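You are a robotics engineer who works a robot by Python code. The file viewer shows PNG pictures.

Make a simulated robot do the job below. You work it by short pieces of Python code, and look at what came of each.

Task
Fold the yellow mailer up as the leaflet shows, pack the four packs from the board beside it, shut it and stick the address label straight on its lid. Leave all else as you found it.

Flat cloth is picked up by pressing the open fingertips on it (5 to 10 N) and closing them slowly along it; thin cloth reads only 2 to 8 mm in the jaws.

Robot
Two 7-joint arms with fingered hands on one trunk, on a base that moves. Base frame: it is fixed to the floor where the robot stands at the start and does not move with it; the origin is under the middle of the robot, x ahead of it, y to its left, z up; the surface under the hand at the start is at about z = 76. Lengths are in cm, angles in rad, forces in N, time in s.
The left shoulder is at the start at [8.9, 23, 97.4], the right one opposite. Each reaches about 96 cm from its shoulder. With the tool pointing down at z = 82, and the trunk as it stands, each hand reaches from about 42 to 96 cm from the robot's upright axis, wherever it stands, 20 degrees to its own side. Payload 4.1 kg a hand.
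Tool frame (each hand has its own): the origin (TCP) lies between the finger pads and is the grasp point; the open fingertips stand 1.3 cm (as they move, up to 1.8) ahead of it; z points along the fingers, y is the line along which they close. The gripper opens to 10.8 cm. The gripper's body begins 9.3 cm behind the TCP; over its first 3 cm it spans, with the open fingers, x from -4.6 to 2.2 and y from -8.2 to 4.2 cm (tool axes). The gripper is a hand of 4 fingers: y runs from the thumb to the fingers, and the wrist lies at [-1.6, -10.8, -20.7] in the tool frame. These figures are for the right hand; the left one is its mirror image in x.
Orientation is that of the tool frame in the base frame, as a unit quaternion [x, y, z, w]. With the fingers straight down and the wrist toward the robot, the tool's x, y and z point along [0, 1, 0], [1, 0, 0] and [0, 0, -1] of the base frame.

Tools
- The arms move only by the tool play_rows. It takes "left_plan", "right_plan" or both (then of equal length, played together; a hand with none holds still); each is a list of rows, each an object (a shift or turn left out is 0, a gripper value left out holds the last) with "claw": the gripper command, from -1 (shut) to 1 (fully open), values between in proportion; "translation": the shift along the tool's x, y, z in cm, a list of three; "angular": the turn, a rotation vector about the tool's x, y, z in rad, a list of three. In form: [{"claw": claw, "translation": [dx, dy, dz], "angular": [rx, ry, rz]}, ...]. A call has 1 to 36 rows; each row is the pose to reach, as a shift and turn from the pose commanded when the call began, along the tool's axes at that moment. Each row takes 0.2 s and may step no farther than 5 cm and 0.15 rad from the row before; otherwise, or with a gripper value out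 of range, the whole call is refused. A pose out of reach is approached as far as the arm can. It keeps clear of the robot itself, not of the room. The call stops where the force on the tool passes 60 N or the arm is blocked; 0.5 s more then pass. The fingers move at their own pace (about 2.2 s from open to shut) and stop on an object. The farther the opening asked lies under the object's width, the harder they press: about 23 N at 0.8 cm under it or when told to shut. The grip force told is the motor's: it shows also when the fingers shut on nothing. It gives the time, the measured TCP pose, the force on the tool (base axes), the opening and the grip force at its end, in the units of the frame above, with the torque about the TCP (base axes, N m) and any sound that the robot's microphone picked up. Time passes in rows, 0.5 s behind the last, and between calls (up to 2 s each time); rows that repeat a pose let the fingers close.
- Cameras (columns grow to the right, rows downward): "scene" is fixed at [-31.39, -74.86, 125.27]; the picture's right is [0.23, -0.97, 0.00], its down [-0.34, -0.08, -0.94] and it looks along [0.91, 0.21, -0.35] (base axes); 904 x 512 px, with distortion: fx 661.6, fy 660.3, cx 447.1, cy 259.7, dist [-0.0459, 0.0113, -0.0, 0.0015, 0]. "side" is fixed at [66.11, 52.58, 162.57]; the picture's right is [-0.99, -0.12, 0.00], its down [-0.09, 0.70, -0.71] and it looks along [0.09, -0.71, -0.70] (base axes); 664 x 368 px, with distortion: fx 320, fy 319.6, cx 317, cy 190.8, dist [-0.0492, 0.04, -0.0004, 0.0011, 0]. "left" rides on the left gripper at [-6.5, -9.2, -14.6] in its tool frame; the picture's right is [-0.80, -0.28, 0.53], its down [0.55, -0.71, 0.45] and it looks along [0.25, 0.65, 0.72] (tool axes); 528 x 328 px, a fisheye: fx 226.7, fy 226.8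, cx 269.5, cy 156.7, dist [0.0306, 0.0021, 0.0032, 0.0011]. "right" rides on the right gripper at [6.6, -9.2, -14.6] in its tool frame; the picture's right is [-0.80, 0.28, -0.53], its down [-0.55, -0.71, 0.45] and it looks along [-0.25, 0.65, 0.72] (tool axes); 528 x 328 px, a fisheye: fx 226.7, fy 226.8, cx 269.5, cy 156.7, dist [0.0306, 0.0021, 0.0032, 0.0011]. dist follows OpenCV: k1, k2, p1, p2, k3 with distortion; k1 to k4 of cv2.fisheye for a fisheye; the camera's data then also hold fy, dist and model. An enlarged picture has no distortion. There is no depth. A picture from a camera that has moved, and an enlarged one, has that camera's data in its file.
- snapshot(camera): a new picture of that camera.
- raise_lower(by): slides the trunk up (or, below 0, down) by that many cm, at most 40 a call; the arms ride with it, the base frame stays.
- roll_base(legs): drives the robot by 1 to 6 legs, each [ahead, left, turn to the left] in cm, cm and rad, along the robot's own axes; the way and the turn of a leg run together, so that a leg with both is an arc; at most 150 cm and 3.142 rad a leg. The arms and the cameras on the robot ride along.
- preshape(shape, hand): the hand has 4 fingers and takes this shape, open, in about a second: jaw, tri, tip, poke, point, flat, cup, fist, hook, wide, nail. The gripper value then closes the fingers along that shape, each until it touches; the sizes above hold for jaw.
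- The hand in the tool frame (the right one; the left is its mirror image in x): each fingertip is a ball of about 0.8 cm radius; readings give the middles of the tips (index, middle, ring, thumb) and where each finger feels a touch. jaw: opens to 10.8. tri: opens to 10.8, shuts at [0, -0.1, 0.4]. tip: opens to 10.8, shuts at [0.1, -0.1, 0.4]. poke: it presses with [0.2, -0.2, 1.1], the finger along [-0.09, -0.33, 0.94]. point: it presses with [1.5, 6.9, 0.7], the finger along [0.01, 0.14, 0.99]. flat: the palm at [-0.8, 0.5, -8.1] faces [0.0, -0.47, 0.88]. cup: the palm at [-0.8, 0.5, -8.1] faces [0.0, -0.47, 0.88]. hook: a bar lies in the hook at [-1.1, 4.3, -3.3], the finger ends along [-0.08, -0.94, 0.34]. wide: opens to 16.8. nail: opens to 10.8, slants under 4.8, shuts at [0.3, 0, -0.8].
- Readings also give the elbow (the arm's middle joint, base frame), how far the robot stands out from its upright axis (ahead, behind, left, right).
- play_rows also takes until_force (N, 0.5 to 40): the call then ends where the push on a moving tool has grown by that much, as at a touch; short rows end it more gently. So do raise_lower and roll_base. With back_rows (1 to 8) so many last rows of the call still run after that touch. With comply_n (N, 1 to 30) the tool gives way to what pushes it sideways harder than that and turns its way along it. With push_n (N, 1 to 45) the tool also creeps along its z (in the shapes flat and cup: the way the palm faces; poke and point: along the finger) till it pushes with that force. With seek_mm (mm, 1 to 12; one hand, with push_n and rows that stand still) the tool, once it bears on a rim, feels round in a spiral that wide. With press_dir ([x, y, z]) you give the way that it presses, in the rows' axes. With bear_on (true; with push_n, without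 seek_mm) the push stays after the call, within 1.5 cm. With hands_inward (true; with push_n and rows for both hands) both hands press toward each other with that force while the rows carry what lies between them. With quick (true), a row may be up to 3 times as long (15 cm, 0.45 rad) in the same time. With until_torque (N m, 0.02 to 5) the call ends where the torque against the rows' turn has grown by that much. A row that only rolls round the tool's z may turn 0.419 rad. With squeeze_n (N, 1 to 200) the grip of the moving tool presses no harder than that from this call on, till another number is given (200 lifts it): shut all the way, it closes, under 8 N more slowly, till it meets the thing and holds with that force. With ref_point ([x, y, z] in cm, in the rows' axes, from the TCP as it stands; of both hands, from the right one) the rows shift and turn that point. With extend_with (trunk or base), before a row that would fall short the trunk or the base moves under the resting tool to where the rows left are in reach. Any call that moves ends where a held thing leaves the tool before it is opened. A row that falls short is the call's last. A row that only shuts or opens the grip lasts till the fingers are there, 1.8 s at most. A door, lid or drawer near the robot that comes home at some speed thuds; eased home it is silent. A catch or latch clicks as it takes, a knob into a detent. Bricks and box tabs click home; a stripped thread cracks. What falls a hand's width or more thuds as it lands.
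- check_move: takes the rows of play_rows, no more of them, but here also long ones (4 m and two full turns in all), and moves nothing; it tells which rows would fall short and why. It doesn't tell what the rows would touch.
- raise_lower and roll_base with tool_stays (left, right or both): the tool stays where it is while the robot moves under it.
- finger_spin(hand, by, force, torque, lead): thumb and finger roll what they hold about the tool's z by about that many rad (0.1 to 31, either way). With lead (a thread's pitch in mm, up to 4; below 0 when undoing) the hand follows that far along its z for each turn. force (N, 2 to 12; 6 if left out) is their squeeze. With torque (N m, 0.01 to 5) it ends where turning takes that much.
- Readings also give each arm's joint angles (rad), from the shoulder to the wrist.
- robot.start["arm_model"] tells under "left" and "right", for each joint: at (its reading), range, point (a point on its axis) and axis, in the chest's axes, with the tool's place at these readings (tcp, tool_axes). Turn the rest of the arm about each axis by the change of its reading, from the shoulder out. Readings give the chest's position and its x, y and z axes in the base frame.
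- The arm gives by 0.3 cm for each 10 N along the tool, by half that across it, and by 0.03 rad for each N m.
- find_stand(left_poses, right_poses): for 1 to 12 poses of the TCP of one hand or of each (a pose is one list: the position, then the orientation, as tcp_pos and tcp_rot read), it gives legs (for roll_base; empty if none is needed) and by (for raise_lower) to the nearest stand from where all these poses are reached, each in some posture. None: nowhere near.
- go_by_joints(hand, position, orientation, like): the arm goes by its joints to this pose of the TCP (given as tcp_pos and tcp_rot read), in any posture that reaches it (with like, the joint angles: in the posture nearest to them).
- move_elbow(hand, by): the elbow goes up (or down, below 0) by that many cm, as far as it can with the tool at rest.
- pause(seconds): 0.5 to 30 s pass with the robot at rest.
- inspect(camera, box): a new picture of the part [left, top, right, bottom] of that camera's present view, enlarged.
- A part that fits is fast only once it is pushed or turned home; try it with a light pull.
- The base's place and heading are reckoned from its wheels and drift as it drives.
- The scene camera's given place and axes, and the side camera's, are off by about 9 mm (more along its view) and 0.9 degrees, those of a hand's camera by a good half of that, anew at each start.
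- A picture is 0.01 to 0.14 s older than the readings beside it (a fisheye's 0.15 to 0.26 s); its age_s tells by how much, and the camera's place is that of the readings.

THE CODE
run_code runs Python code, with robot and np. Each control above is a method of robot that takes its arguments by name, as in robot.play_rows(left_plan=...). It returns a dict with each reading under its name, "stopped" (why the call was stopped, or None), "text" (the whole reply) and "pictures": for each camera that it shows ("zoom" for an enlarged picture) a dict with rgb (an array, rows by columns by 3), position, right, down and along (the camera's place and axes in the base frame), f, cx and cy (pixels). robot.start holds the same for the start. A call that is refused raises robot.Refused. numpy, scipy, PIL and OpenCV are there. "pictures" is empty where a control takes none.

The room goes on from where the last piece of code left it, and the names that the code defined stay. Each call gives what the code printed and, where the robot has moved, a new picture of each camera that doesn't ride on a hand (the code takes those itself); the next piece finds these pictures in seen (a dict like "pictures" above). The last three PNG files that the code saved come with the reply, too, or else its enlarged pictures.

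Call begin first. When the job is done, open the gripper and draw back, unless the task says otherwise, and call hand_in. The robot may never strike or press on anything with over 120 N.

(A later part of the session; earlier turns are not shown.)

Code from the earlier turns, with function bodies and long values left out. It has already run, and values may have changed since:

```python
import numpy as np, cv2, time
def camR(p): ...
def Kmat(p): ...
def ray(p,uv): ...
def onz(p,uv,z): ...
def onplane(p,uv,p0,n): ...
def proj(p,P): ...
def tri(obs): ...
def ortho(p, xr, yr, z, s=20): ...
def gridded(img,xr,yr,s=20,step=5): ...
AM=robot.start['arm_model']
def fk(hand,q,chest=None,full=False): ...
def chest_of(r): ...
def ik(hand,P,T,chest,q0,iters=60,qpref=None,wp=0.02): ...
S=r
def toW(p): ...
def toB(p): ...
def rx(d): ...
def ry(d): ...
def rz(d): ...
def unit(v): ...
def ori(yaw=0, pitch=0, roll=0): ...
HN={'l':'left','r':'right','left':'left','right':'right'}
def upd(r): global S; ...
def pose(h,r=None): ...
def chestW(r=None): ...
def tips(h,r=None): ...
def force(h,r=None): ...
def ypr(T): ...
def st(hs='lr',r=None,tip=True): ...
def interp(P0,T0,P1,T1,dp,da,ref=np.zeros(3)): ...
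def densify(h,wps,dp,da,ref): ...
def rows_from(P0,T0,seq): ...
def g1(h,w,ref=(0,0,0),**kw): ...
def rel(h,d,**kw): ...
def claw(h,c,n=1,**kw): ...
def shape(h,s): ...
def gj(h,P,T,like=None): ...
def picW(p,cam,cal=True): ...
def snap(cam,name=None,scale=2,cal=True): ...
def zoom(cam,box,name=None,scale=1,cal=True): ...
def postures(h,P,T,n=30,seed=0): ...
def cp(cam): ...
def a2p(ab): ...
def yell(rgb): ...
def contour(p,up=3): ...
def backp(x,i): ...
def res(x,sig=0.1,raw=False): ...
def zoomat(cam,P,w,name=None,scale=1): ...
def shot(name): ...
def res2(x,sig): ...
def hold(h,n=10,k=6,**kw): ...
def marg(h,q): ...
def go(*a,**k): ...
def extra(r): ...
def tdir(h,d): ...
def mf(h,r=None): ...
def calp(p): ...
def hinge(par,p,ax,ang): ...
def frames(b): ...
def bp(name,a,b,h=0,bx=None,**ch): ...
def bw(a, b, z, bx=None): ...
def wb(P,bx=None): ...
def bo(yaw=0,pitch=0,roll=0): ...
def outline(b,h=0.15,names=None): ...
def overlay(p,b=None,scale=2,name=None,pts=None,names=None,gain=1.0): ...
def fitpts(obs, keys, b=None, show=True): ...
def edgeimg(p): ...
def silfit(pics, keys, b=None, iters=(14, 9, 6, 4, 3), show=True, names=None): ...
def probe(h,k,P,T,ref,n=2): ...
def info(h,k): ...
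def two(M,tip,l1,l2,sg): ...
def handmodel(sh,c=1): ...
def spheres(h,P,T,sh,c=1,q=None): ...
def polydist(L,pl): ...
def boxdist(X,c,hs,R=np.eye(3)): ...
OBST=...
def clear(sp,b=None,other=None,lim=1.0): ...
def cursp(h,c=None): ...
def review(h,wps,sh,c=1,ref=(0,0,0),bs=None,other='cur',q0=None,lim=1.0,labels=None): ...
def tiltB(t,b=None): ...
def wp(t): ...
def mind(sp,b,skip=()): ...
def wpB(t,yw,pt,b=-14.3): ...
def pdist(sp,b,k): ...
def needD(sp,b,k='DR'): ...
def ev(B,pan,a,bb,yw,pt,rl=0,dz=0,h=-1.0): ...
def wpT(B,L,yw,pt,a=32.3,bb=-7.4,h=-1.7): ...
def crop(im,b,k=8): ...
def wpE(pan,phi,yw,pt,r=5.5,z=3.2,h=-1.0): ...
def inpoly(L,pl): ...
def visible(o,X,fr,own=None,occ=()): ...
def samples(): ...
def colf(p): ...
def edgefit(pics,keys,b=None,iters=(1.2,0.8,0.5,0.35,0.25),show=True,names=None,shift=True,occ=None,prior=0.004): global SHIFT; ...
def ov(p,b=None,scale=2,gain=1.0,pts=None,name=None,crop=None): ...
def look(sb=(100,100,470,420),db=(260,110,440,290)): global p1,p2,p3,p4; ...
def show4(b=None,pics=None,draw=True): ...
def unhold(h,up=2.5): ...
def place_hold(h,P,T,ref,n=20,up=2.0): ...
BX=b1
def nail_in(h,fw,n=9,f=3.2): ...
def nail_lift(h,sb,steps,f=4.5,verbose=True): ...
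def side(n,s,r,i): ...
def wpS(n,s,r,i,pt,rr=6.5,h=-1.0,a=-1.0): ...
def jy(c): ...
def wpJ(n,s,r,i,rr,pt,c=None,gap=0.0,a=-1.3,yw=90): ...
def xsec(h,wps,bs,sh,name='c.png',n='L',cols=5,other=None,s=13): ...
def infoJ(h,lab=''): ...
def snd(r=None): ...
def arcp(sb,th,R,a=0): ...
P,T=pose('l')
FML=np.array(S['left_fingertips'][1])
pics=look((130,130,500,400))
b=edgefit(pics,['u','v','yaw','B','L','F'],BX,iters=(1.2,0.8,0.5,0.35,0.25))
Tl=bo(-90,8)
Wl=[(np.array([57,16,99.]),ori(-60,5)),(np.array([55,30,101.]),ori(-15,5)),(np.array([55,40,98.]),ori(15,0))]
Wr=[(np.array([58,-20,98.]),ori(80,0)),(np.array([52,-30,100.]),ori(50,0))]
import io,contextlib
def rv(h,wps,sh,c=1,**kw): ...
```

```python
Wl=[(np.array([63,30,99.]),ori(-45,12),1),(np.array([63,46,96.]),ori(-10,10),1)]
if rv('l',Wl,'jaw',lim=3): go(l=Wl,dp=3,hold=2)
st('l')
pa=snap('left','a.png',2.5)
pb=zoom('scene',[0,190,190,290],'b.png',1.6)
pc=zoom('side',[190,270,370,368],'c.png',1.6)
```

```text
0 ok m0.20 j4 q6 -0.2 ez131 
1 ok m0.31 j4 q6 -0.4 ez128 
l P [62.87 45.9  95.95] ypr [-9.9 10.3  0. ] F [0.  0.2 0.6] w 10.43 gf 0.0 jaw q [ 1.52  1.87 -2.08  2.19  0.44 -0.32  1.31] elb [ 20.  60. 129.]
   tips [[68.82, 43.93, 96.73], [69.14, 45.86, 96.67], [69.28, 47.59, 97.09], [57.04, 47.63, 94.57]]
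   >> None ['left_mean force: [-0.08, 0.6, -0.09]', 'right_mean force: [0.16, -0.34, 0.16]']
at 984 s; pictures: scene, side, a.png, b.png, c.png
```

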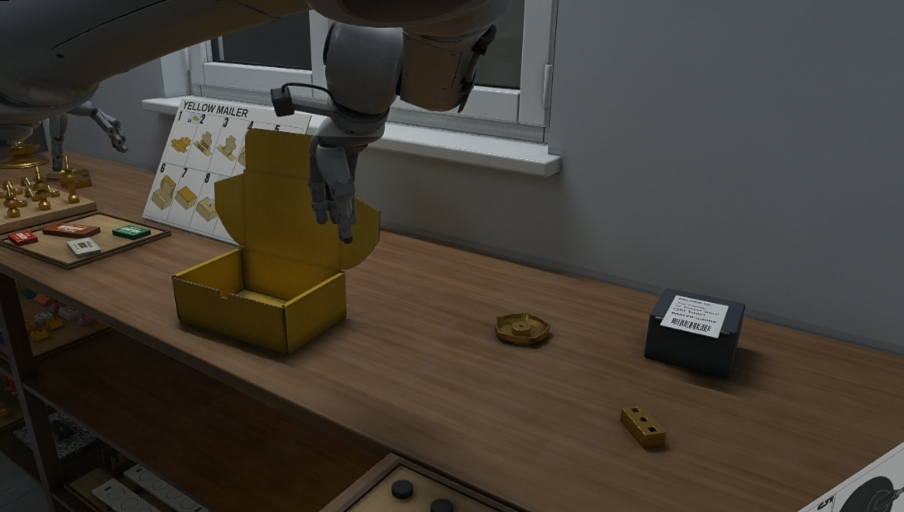

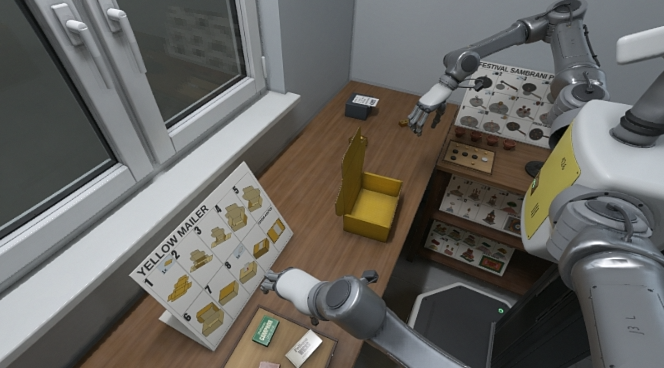

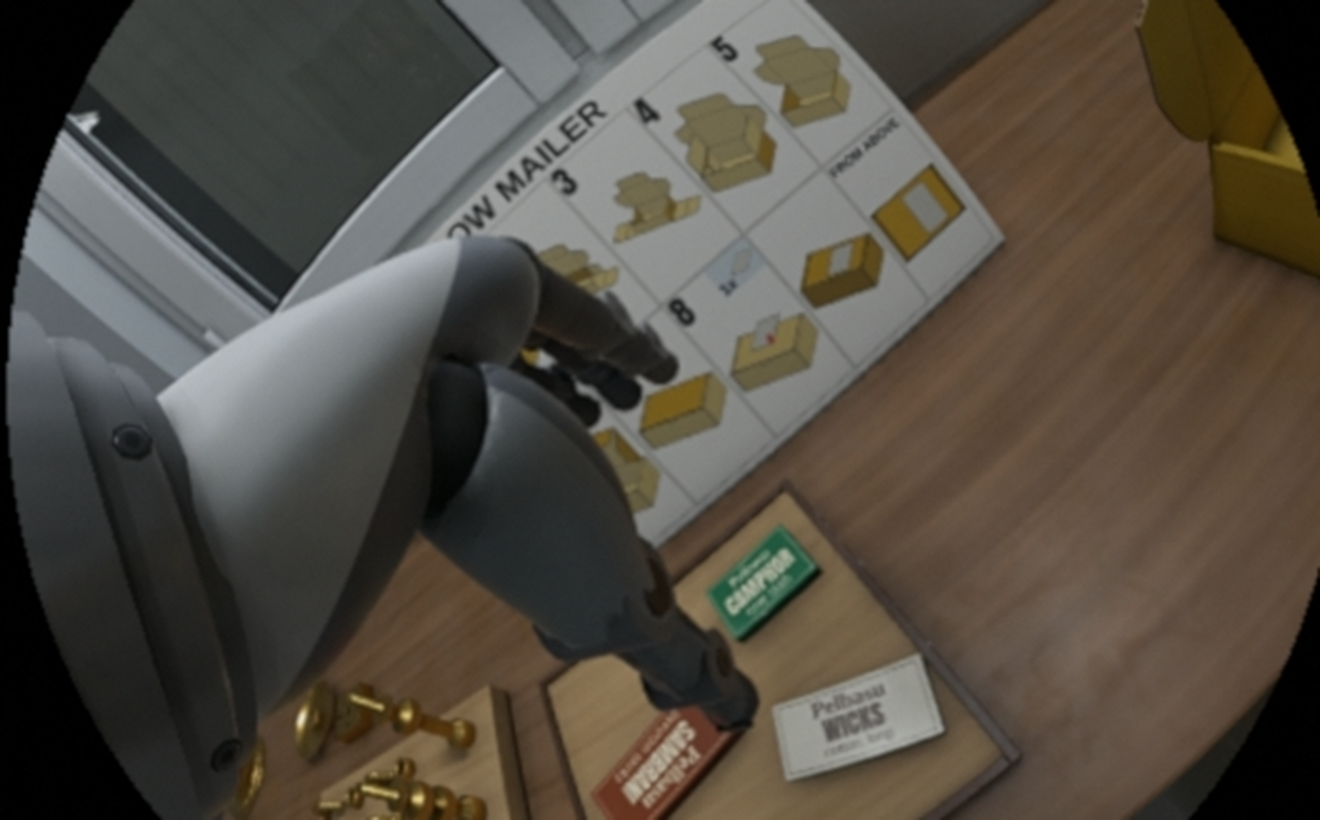

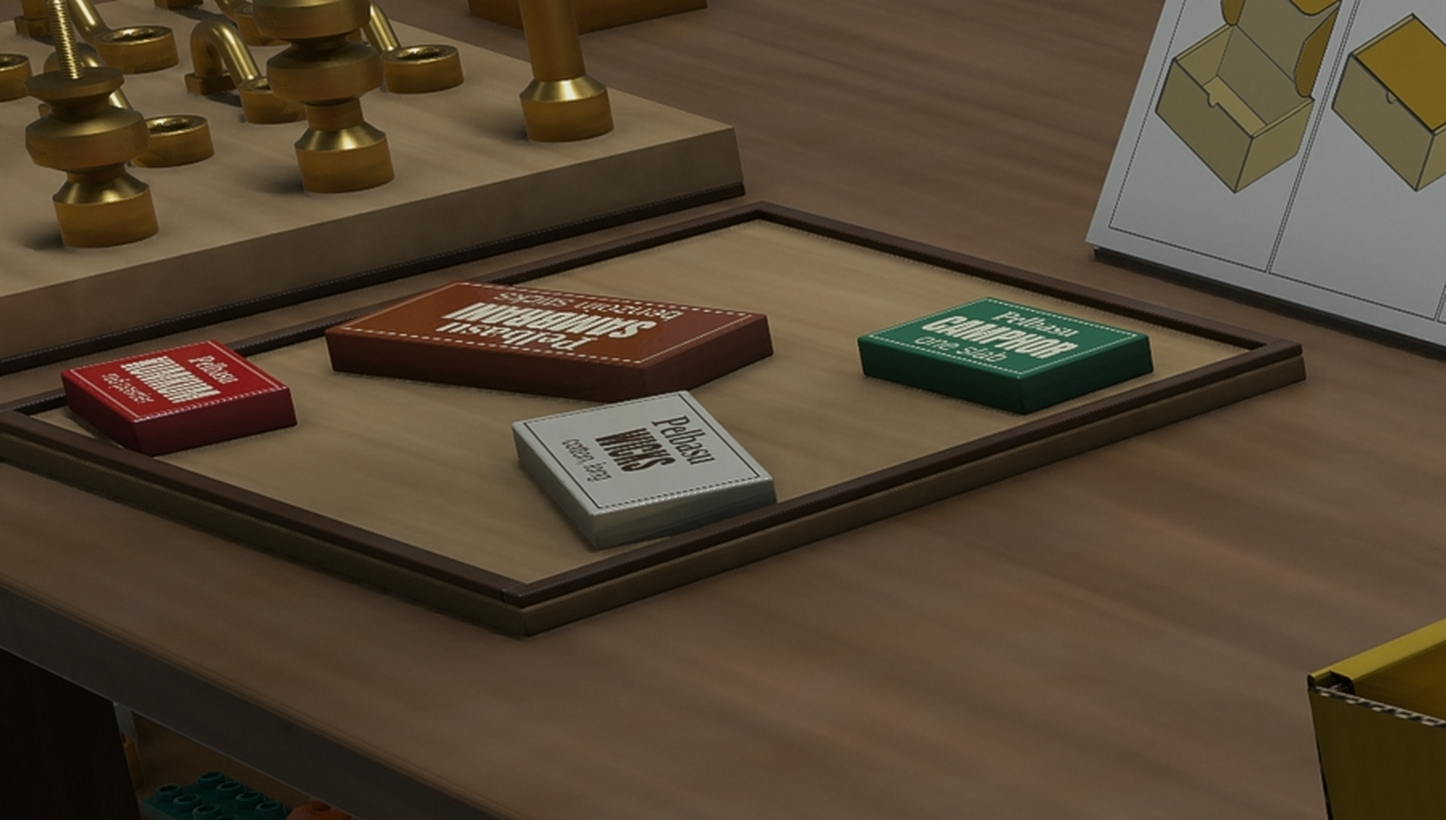

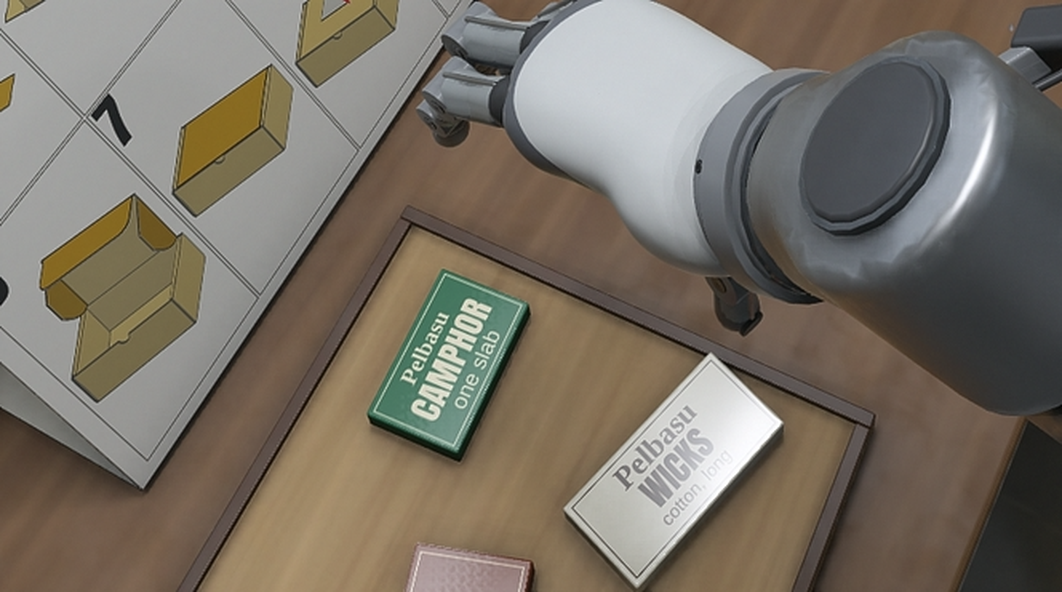

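```python
f16=lambda q:(np.array(q,float)+0.5)/1.6-0.5
SC={'green':[(1149,335),(1020,379),(858,338),(987,297)],'white':[(775,478),(594,517),(512,424),(686,391)],'brown':[(767,315),(641,368),(326,331),(453,283)],'red':[(292,388),(136,421),(62,373),(213,339)]}
SD={'green':[(443,268),(531,305),(459,452),(367,414)],'white':[(711,352),(783,422),(637,587),(564,511)],'brown':[(416,543),(533,560)]}
for k in SD:
    for a_,b_ in zip(SC[k],SD[k]): 
        X,e=tri([(pb,f16(a_)),(pc,f16(b_))]); print(k,X,np.round(e,2))
for a_,b_ in (((1300,341),(408,205)),((521,597),(875,415))): print('board rim',tri([(pb,f16(a_)),(pc,f16(b_))]))
# heights from the vertical edges
for k,t,bo_ in (('green',(1020,379),(1024,413)),('white',(594,517),(598,549)),('brown',(641,368),(643,399)),('red',(136,421),(141,455))):
    X=onz(pb,f16(t),78.5)[0]; n=unit(np.r_[(X-pb['position'])[:2],0]); print(k,X[2]-onplane(pb,f16(bo_),X,n)[0][2])
zl=zoom('left',[305,40,405,140],'a.png',2.5)
zl2=zoom('left',[255,85,365,180],'b.png',2.2)
```

```text
green [73.09 46.32 78.12] [0.04 0.04]
green [68.68 45.84 78.07] [0.1 0.1]
green [67.93 52.67 78.14] [0.04 0.04]
green [72.31 53.23 78.13] [0. 0.]
white [60.43 43.91 78.01] [0.05 0.05]
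white [56.2  45.09 77.94] [0. 0.]
white [58.53 53.67 78.03] [0.01 0.01]
white [62.75 52.56 78.  ] [0.05 0.05]
brown [67.43 56.52 78.22] [0. 0.]
brown [62.79 54.83 78.23] [0.01 0.01]
board rim (array([76.57, 44.31, 77.37]), [0.05043345741377499, 0.050433457413774044])
board rim (array([52.9 , 42.73, 77.29]), [0.040046476720446485, 0.04004647672043936])
green 1.0153306454081985
white 0.8876422271163591
brown 0.9160051154497921
red 0.9791305662788403
at 984 s; pictures: a.png, b.png
```

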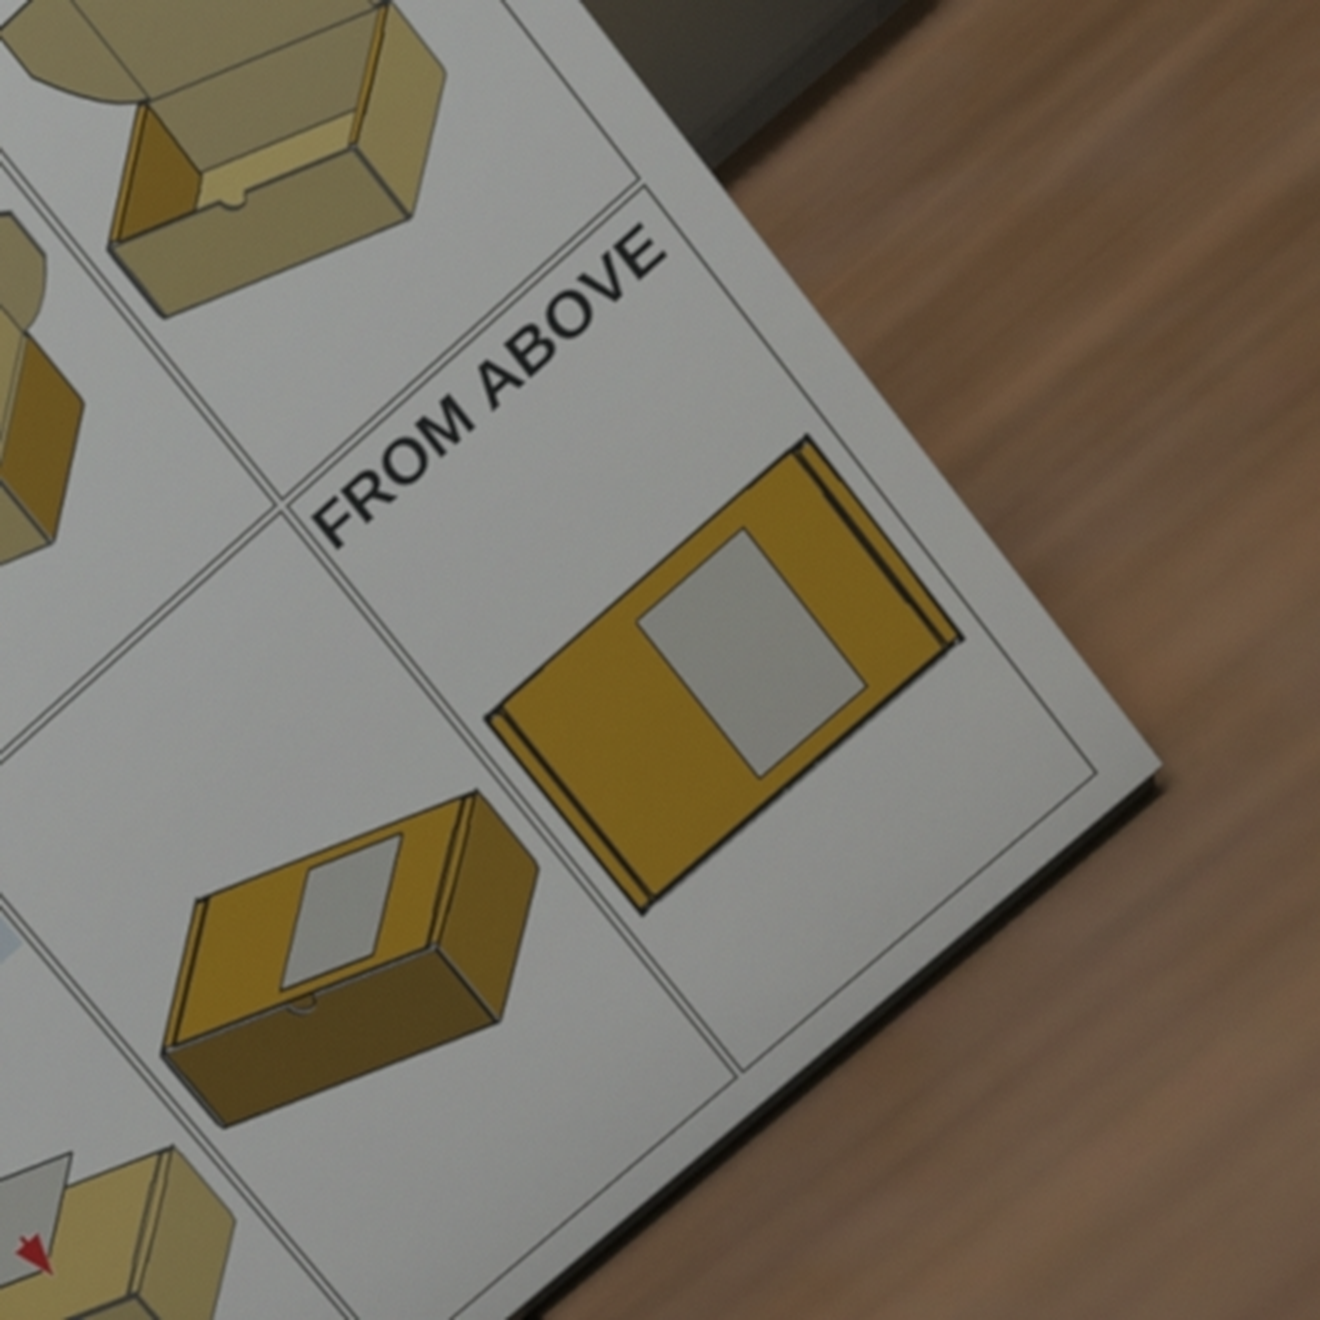

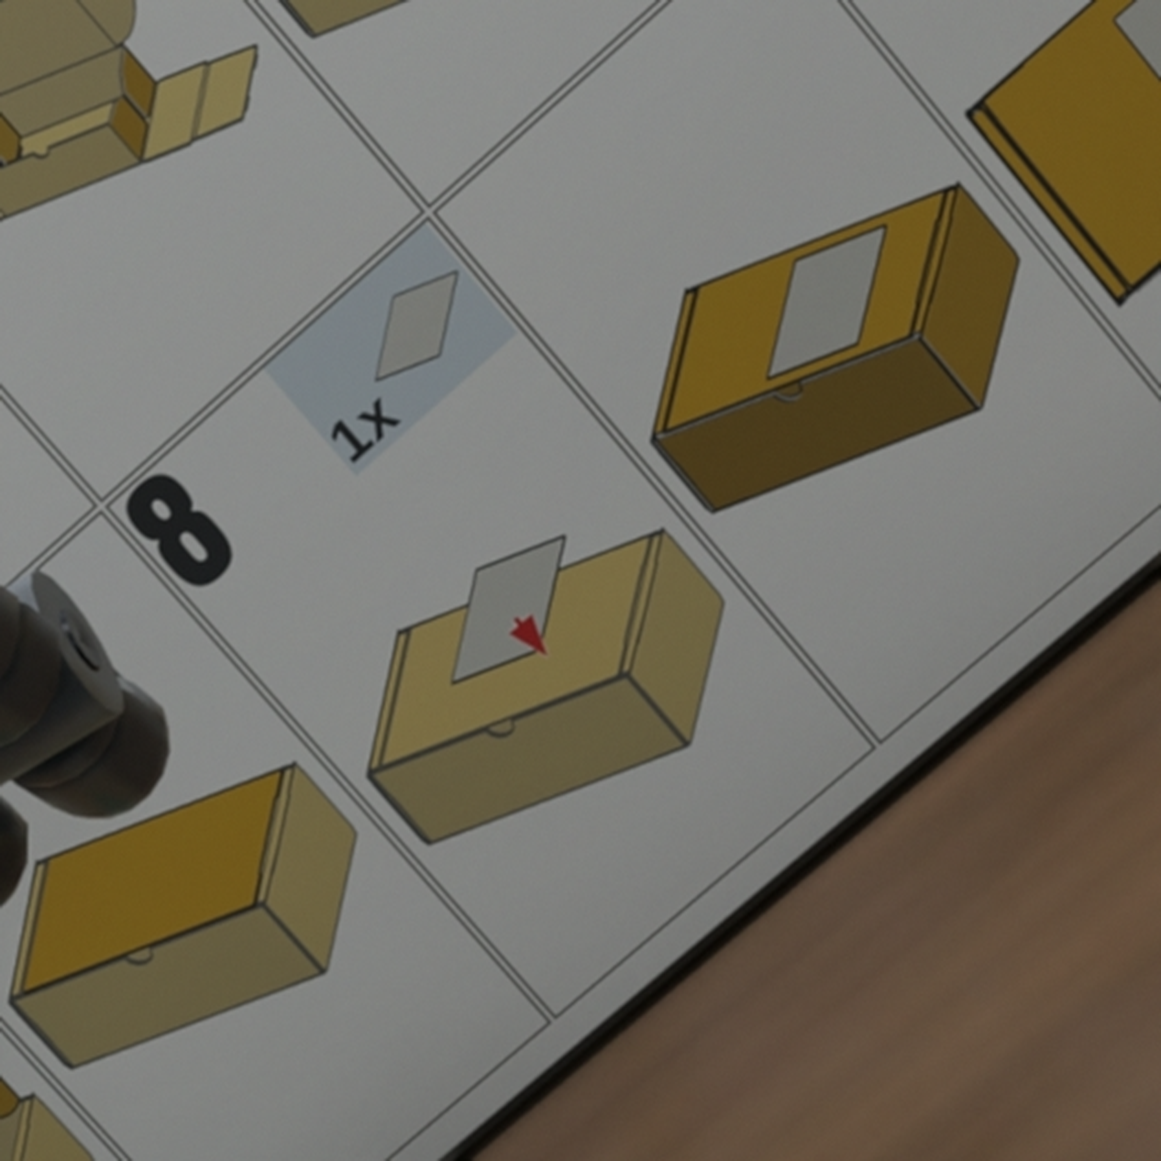

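```python
Hh=cv2.getPerspectiveTransform(np.float32([(487,718),(807,437),(962,637),(643,912)]),np.float32([(7.27,11.48),(7.27,-11.48),(-7.27,-11.48),(-7.27,11.48)]))
Lb=cv2.perspectiveTransform(np.float32([[(636,623),(744,527),(867,686),(760,778)]]),Hh)[0]; print(Lb,Lb.mean(0),np.ptp(Lb,axis=0))
PK={}
for k,z in (('green',78.12),('white',78.0),('brown',78.22),('red',78.1)):
    X=np.array([onz(pb,f16(q),z)[0] for q in SC[k]])
    if k in('green','white'): X=np.array([tri([(pb,f16(a_)),(pc,f16(b_))])[0] for a_,b_ in zip(SC[k],SD[k])])
    e1=(X[0]-X[1]+X[3]-X[2])/2;e2=(X[2]-X[1]+X[3]-X[0])/2
    PK[k]=X; print(k,X.mean(0),'e1 %.2f @%.1f  e2 %.2f @%.1f'%(np.linalg.norm(e1),np.degrees(np.arctan2(e1[1],e1[0])),np.linalg.norm(e2),np.degrees(np.arctan2(e2[1],e2[0]))))
print('rim',onz(pb,f16([(1300,341),(521,597),(0,410),(762,202)]),77.33))
print('tray',onz(pb,f16([(744,194),(0,368)]),76.1))
for nm,q in (('post1',(105,235)),('post2',(345,182)),('post3',(568,131))): print(nm,onz(pb,f16(q),78.1))
pp=zoom('scene',[0,120,190,280],'b.png',1.6)
overlay(pa,pts=np.vstack(list(PK.values())),names=['base'],scale=2.5,name='a.png');
```

```text
[[ 5.72  1.9 ]
 [ 5.78 -5.87]
 [-5.82 -5.81]
 [-5.8   1.85]] [-0.03 -1.98] [11.6   7.78]
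green [70.5  49.52 78.11] e1 4.43 @6.7  e2 6.92 @96.4
white [59.48 48.81 78.  ] e1 4.38 @-15.2  e2 8.92 @74.9
brown [63.24 60.81 78.22] e1 4.79 @19.6  e2 10.92 @110.1
red [54.77 64.53 78.1 ] e1 3.89 @-6.4  e2 6.00 @83.3
rim [[76.72 44.47 77.33]
 [52.9  42.62 77.33]
 [51.61 68.14 77.33]
 [74.77 70.03 77.33]]
tray [[76.88 75.25 76.1 ]
 [54.66 75.91 76.1 ]]
post1 [[59.85 80.11 78.1 ]]
post2 [[66.87 79.96 78.1 ]]
post3 [[73.98 80.02 78.1 ]]
at 984 s; pictures: b.png, a.png
```

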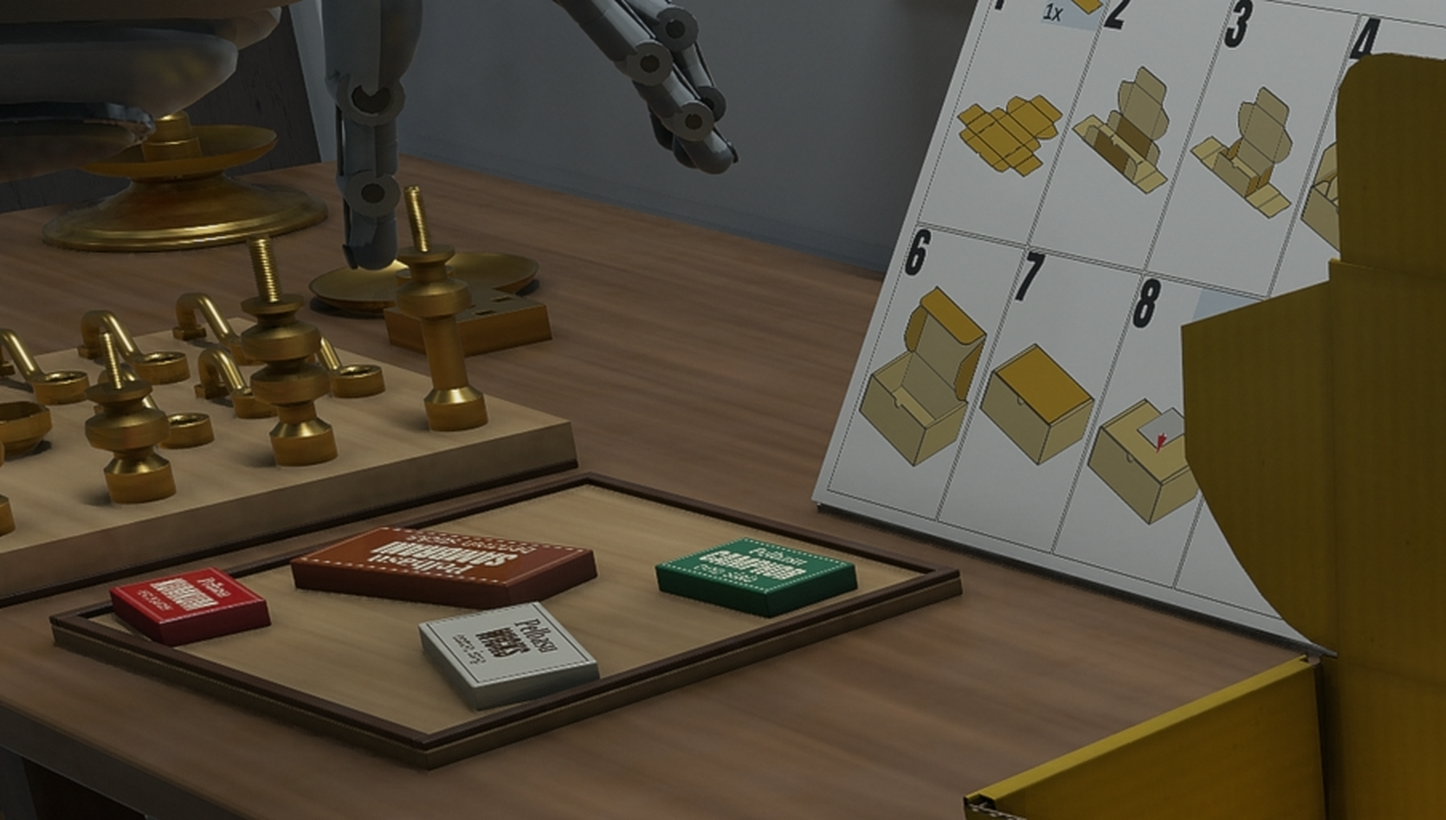

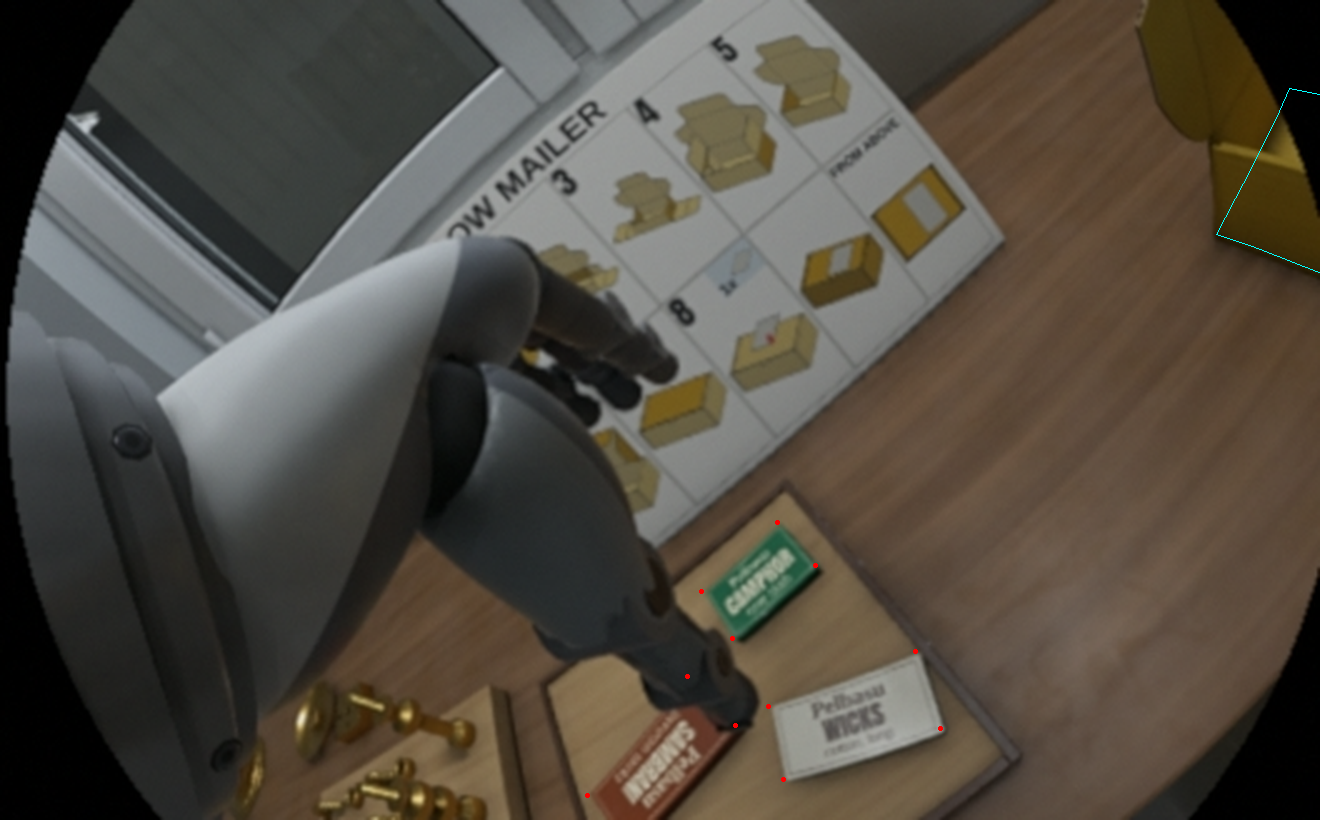

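```python
OBST['tray']=((66,96,82),(14,20,7))
ZB=77.0
PP={'green':(70.45,49.45,6.6,4.43,6.92,78.12),'white':(59.4,48.75,-15.1,4.38,8.92,78.02),'brown':(63.2,60.8,19.9,4.8,10.92,78.22),'red':(54.77,64.5,-6.6,3.9,6.0,78.1)}
GREF=np.array([0.45,0,0.33])
def cl(w): return w/5.4-1
def packpts(k):
    u,v,yw,w,l,z=PP[k]; return np.array([np.array([u,v,z])+rz(yw)@np.array([sa*w/2,sb*l/2,0]) for sa,sb in((1,-1),(-1,-1),(-1,1),(1,1))])
def hover(k,dz=4.5,ex=2.0,off=0):
    u,v,yw,w,l,z=PP[k]; T=ori(yw,1.0); C=np.array([u,v,ZB+0.8])+rz(yw)@np.array([off,0,0])
    W=[(C+[0,0,12],T,cl(w+ex)),(C+[0,0,dz],T,cl(w+ex))]
    if rv('l',W+[(C,T)],'jaw',cl(w+ex),ref=GREF,lim=1.5): go(l=W,lref=GREF,dp=2.5,hold=3)
    p=snap('left'); z_=zoomat('left',[u,v,z],16); overlay(z_,pts=packpts(k),names=[],scale=1.8,name='a.png',gain=1.2)
    s_=zoomat('scene',[u,v,z+2],22); overlay(s_,pts=np.vstack([packpts(k),tips('l')]),names=['base'],scale=1.3,name='b.png',gain=1.5)
    return C,T
for bb in (3.4,-3.5):
    rv('l',[(np.array([59,30,89.]),ori(-50,1)),(bw(-0.3,bb,13),bo(-90,1)),(bw(-0.3,bb,1.15),bo(-90,1))],'jaw',cl(5.8),ref=GREF,lim=1.5)
C,Tg=hover('white')
```

```text
0 ok m0.18 j4 q6 -0.4 ez124 
1 ok m0.36 j4 q6 -0.8 ez113 
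2 ok m0.51 j4 q6 -0.7 ez104 base:th3 0.0,idx3 0.0 | table:th3 0.3,idx3 0.3
0 ok m0.18 j4 q6 -0.4 ez124 
1 ok m0.48 j4 q6 -0.8 ez112 
2 ok m0.63 j4 q6 -0.8 ez103 base:th3 0.0,idx3 0.0 | EBR:mid2 0.6,mid1 0.6 | EFR:mid2 0.7,mid1 0.7 | SR:mid2 0.9,mid1 0.9 | RR:mid1 1.0,ring1 1.3 | IR:mid2 0.1,mid1 0.1 | table:th3 0.3,idx3 0.3
0 ok m0.34 j4 q6 -0.3 ez127 
1 ok m0.47 j4 q6 -0.3 ez123 board:th3 1.0,idx3 1.0
2 ok m0.56 j4 q6 -0.2 ez119 table:th3 0.9,idx3 0.9 | board:th3 -1.9,idx3 -1.8
at 986 s; pictures: scene, side, a.png, b.png
```

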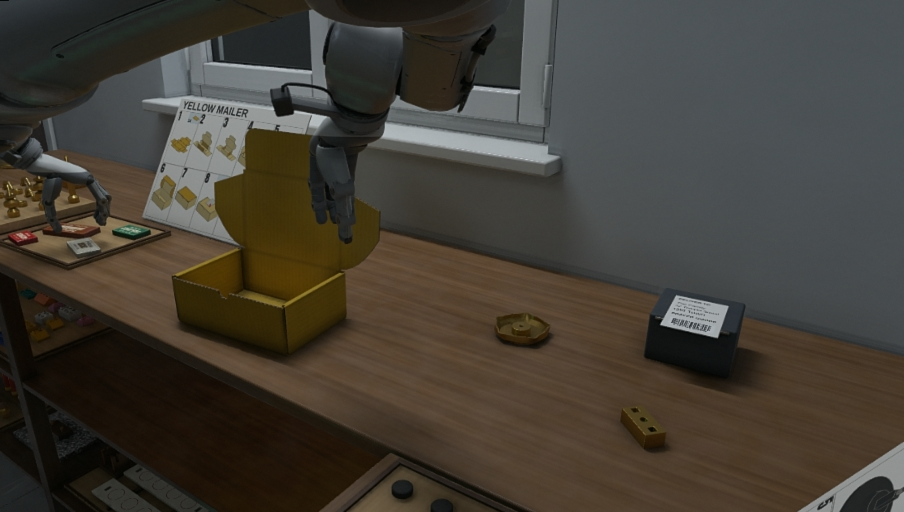

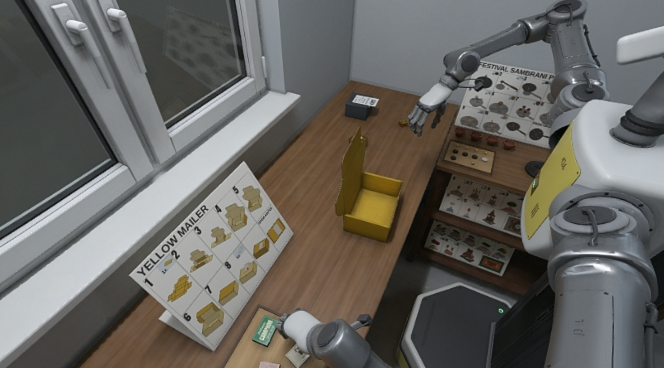

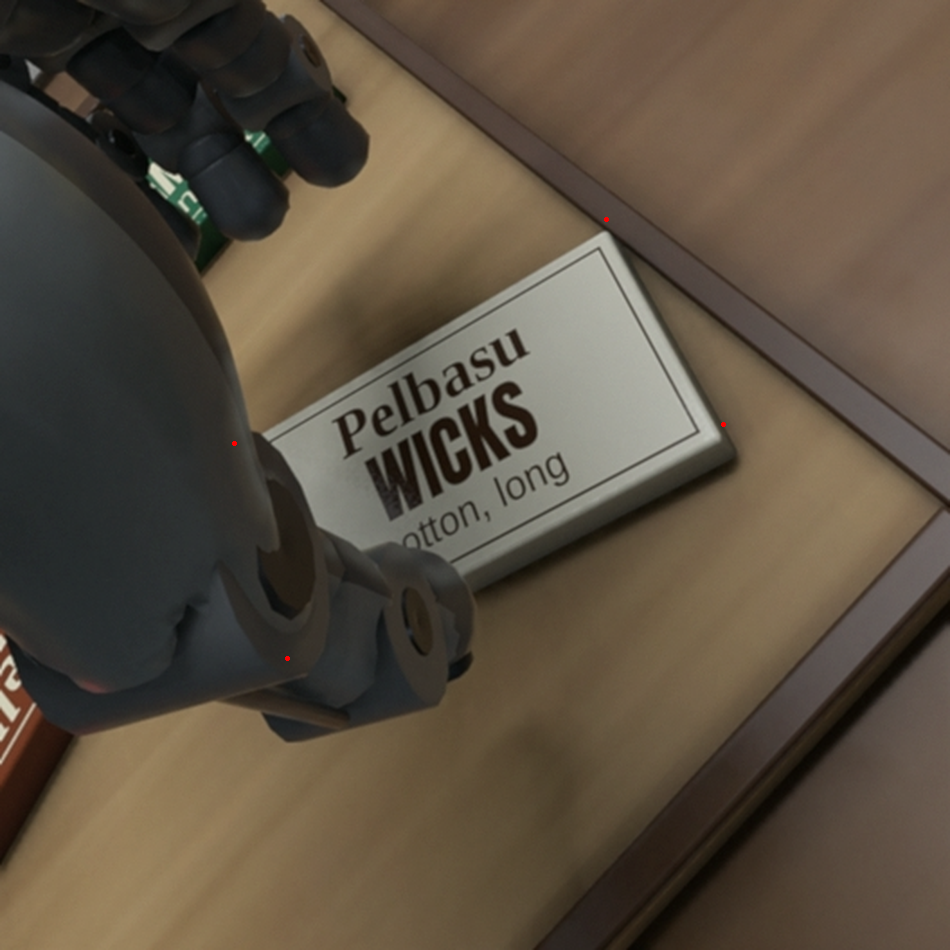

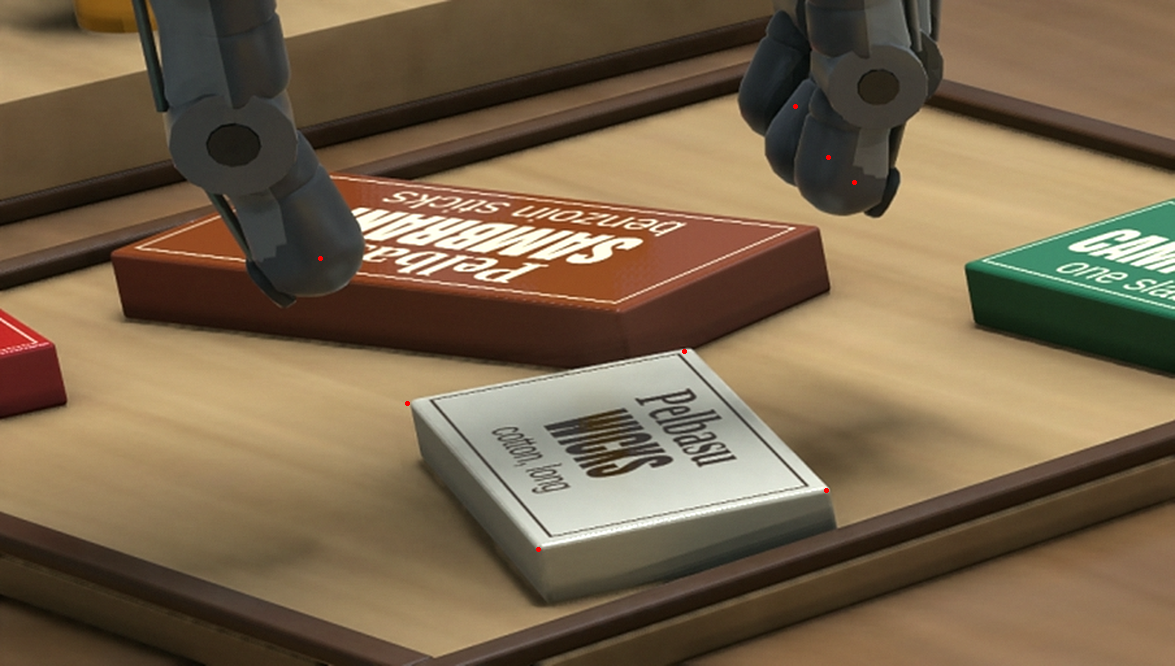

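```python
def grab(C,T,sq=10,lift=3):
    g1('l',(C+[0,0,1.0],T),GREF,dp=1.0)
    g1('l',(C+[0,0,-0.8],T),GREF,dp=0.25,until_force=2); print('touch z',tips('l')[:,2]-ZB,S['left_touch'],force('l'))
    upd(robot.play_rows(left_plan=[{'claw':-1}]*9,squeeze_n=sq,push_n=2,press_dir=tdir('l',[0,0,-1])))
    print('grip',S['left_width'],S['left_grip_force'],tips('l')[:,2]-ZB,S['left_touch'],mf('l'))
    rel('l',[0,0,lift],dp=0.7,hold=3); print('lifted',S['left_width'],S['left_grip_force'],S['left_touch'],mf('l'),S['stopped'],snd())
    P=pose('l')[0]; zoomat('left',P,16,'a.png',1.6); zoomat('scene',P,22,'b.png',1.3)
grab(C,Tg)
```

```text
Traceback (most recent call last):
  File "code119", line 8, in <module>
    grab(C,Tg)
    ~~~~^^^^^^
  File "code119", line 3, in grab
    g1('l',(C+[0,0,-0.8],T),GREF,dp=0.25,until_force=2); print('touch z',tips('l')[:,2]-ZB,S['left_touch'],force('l'))
                                                                                           ~^^^^^^^^^^^^^^
KeyError: 'left_touch'
at 989 s; pictures: scene, side
```

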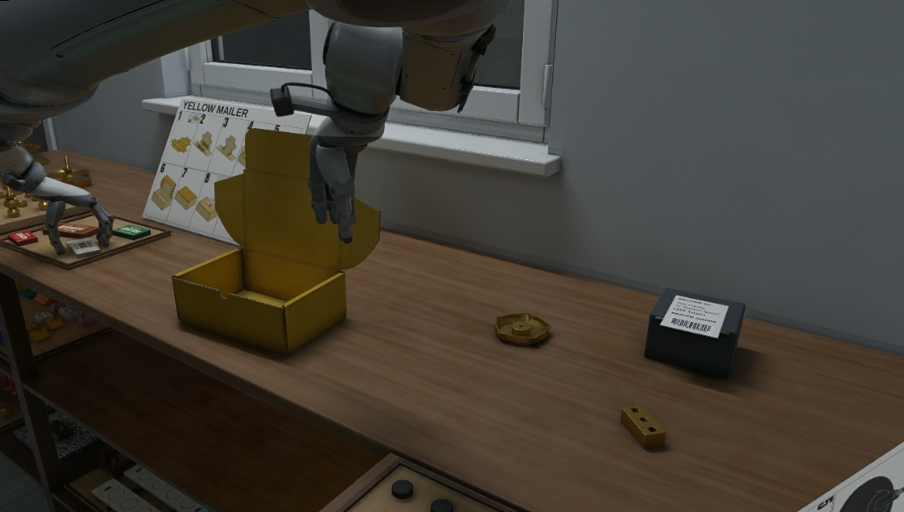

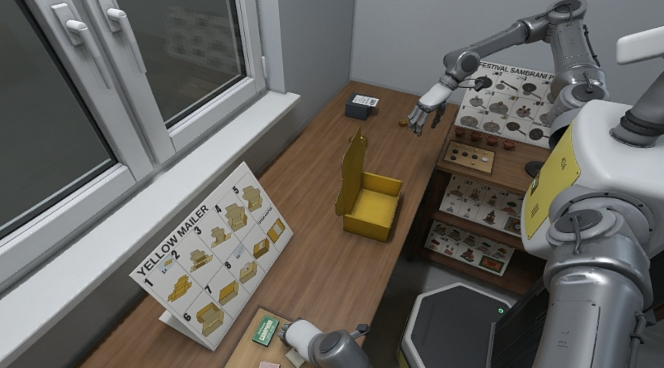

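```python
def tch(h): 
    t=S.get(HN[h]+'_touch'); return ''.join('-' if x is None else 'x' for x in t) if t else '----'
print(S['stopped'],tips('l')[:,2]-ZB,force('l'))
def grab1(C,T):
    g1('l',(C+[0,0,1.0],T),GREF,dp=1.0)
    g1('l',(C+[0,0,-0.8],T),GREF,dp=0.25,until_force=2); print('touch z',tips('l')[:,2]-ZB,tch('l'),force('l'))
def grab2(sq=10,lift=3):
    upd(robot.play_rows(left_plan=[{}]*4,push_n=2,press_dir=tdir('l',[0,0,-1]))); print('down',tips('l')[:,2]-ZB,tch('l'),mf('l'))
    upd(robot.play_rows(left_plan=[{'claw':-1}]*9,squeeze_n=sq,push_n=2,press_dir=tdir('l',[0,0,-1])))
    print('grip',S['left_width'],S['left_grip_force'],tips('l')[:,2]-ZB,tch('l'),mf('l'))
    rel('l',[0,0,lift],dp=0.7,hold=3); print('lifted',S['left_width'],S['left_grip_force'],S.get('left_touch'),mf('l'),S['stopped'],snd())
    P=pose('l')[0]; zoomat('left',P,16,'a.png',1.6); zoomat('scene',P,22,'b.png',1.3)
grab2()
```

```text
stopped in row 6 (left hand): the force on the tool changed by as much as was asked; the commanded pose now lies on the row's line, as far along as the tool got [0.75 0.66 1.17 0.68] [0.3  0.33 1.2 ]
down [0.71 0.62 1.13 0.69] ---x [0.26 0.51 1.51]
grip 3.85 10.3 [0.64 0.72 1.18 0.7 ] xxxx [-0.34  0.22  1.84]
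lifted 3.87 9.4 [[-0.89, 1.85, 0.47], [0.99, 1.9, 0.4], [2.69, 1.96, 0.37], [0.33, -2.57, 0.29]] [-0.11  0.04 -0.11] None []
at 996 s; pictures: scene, side, a.png, b.png
```

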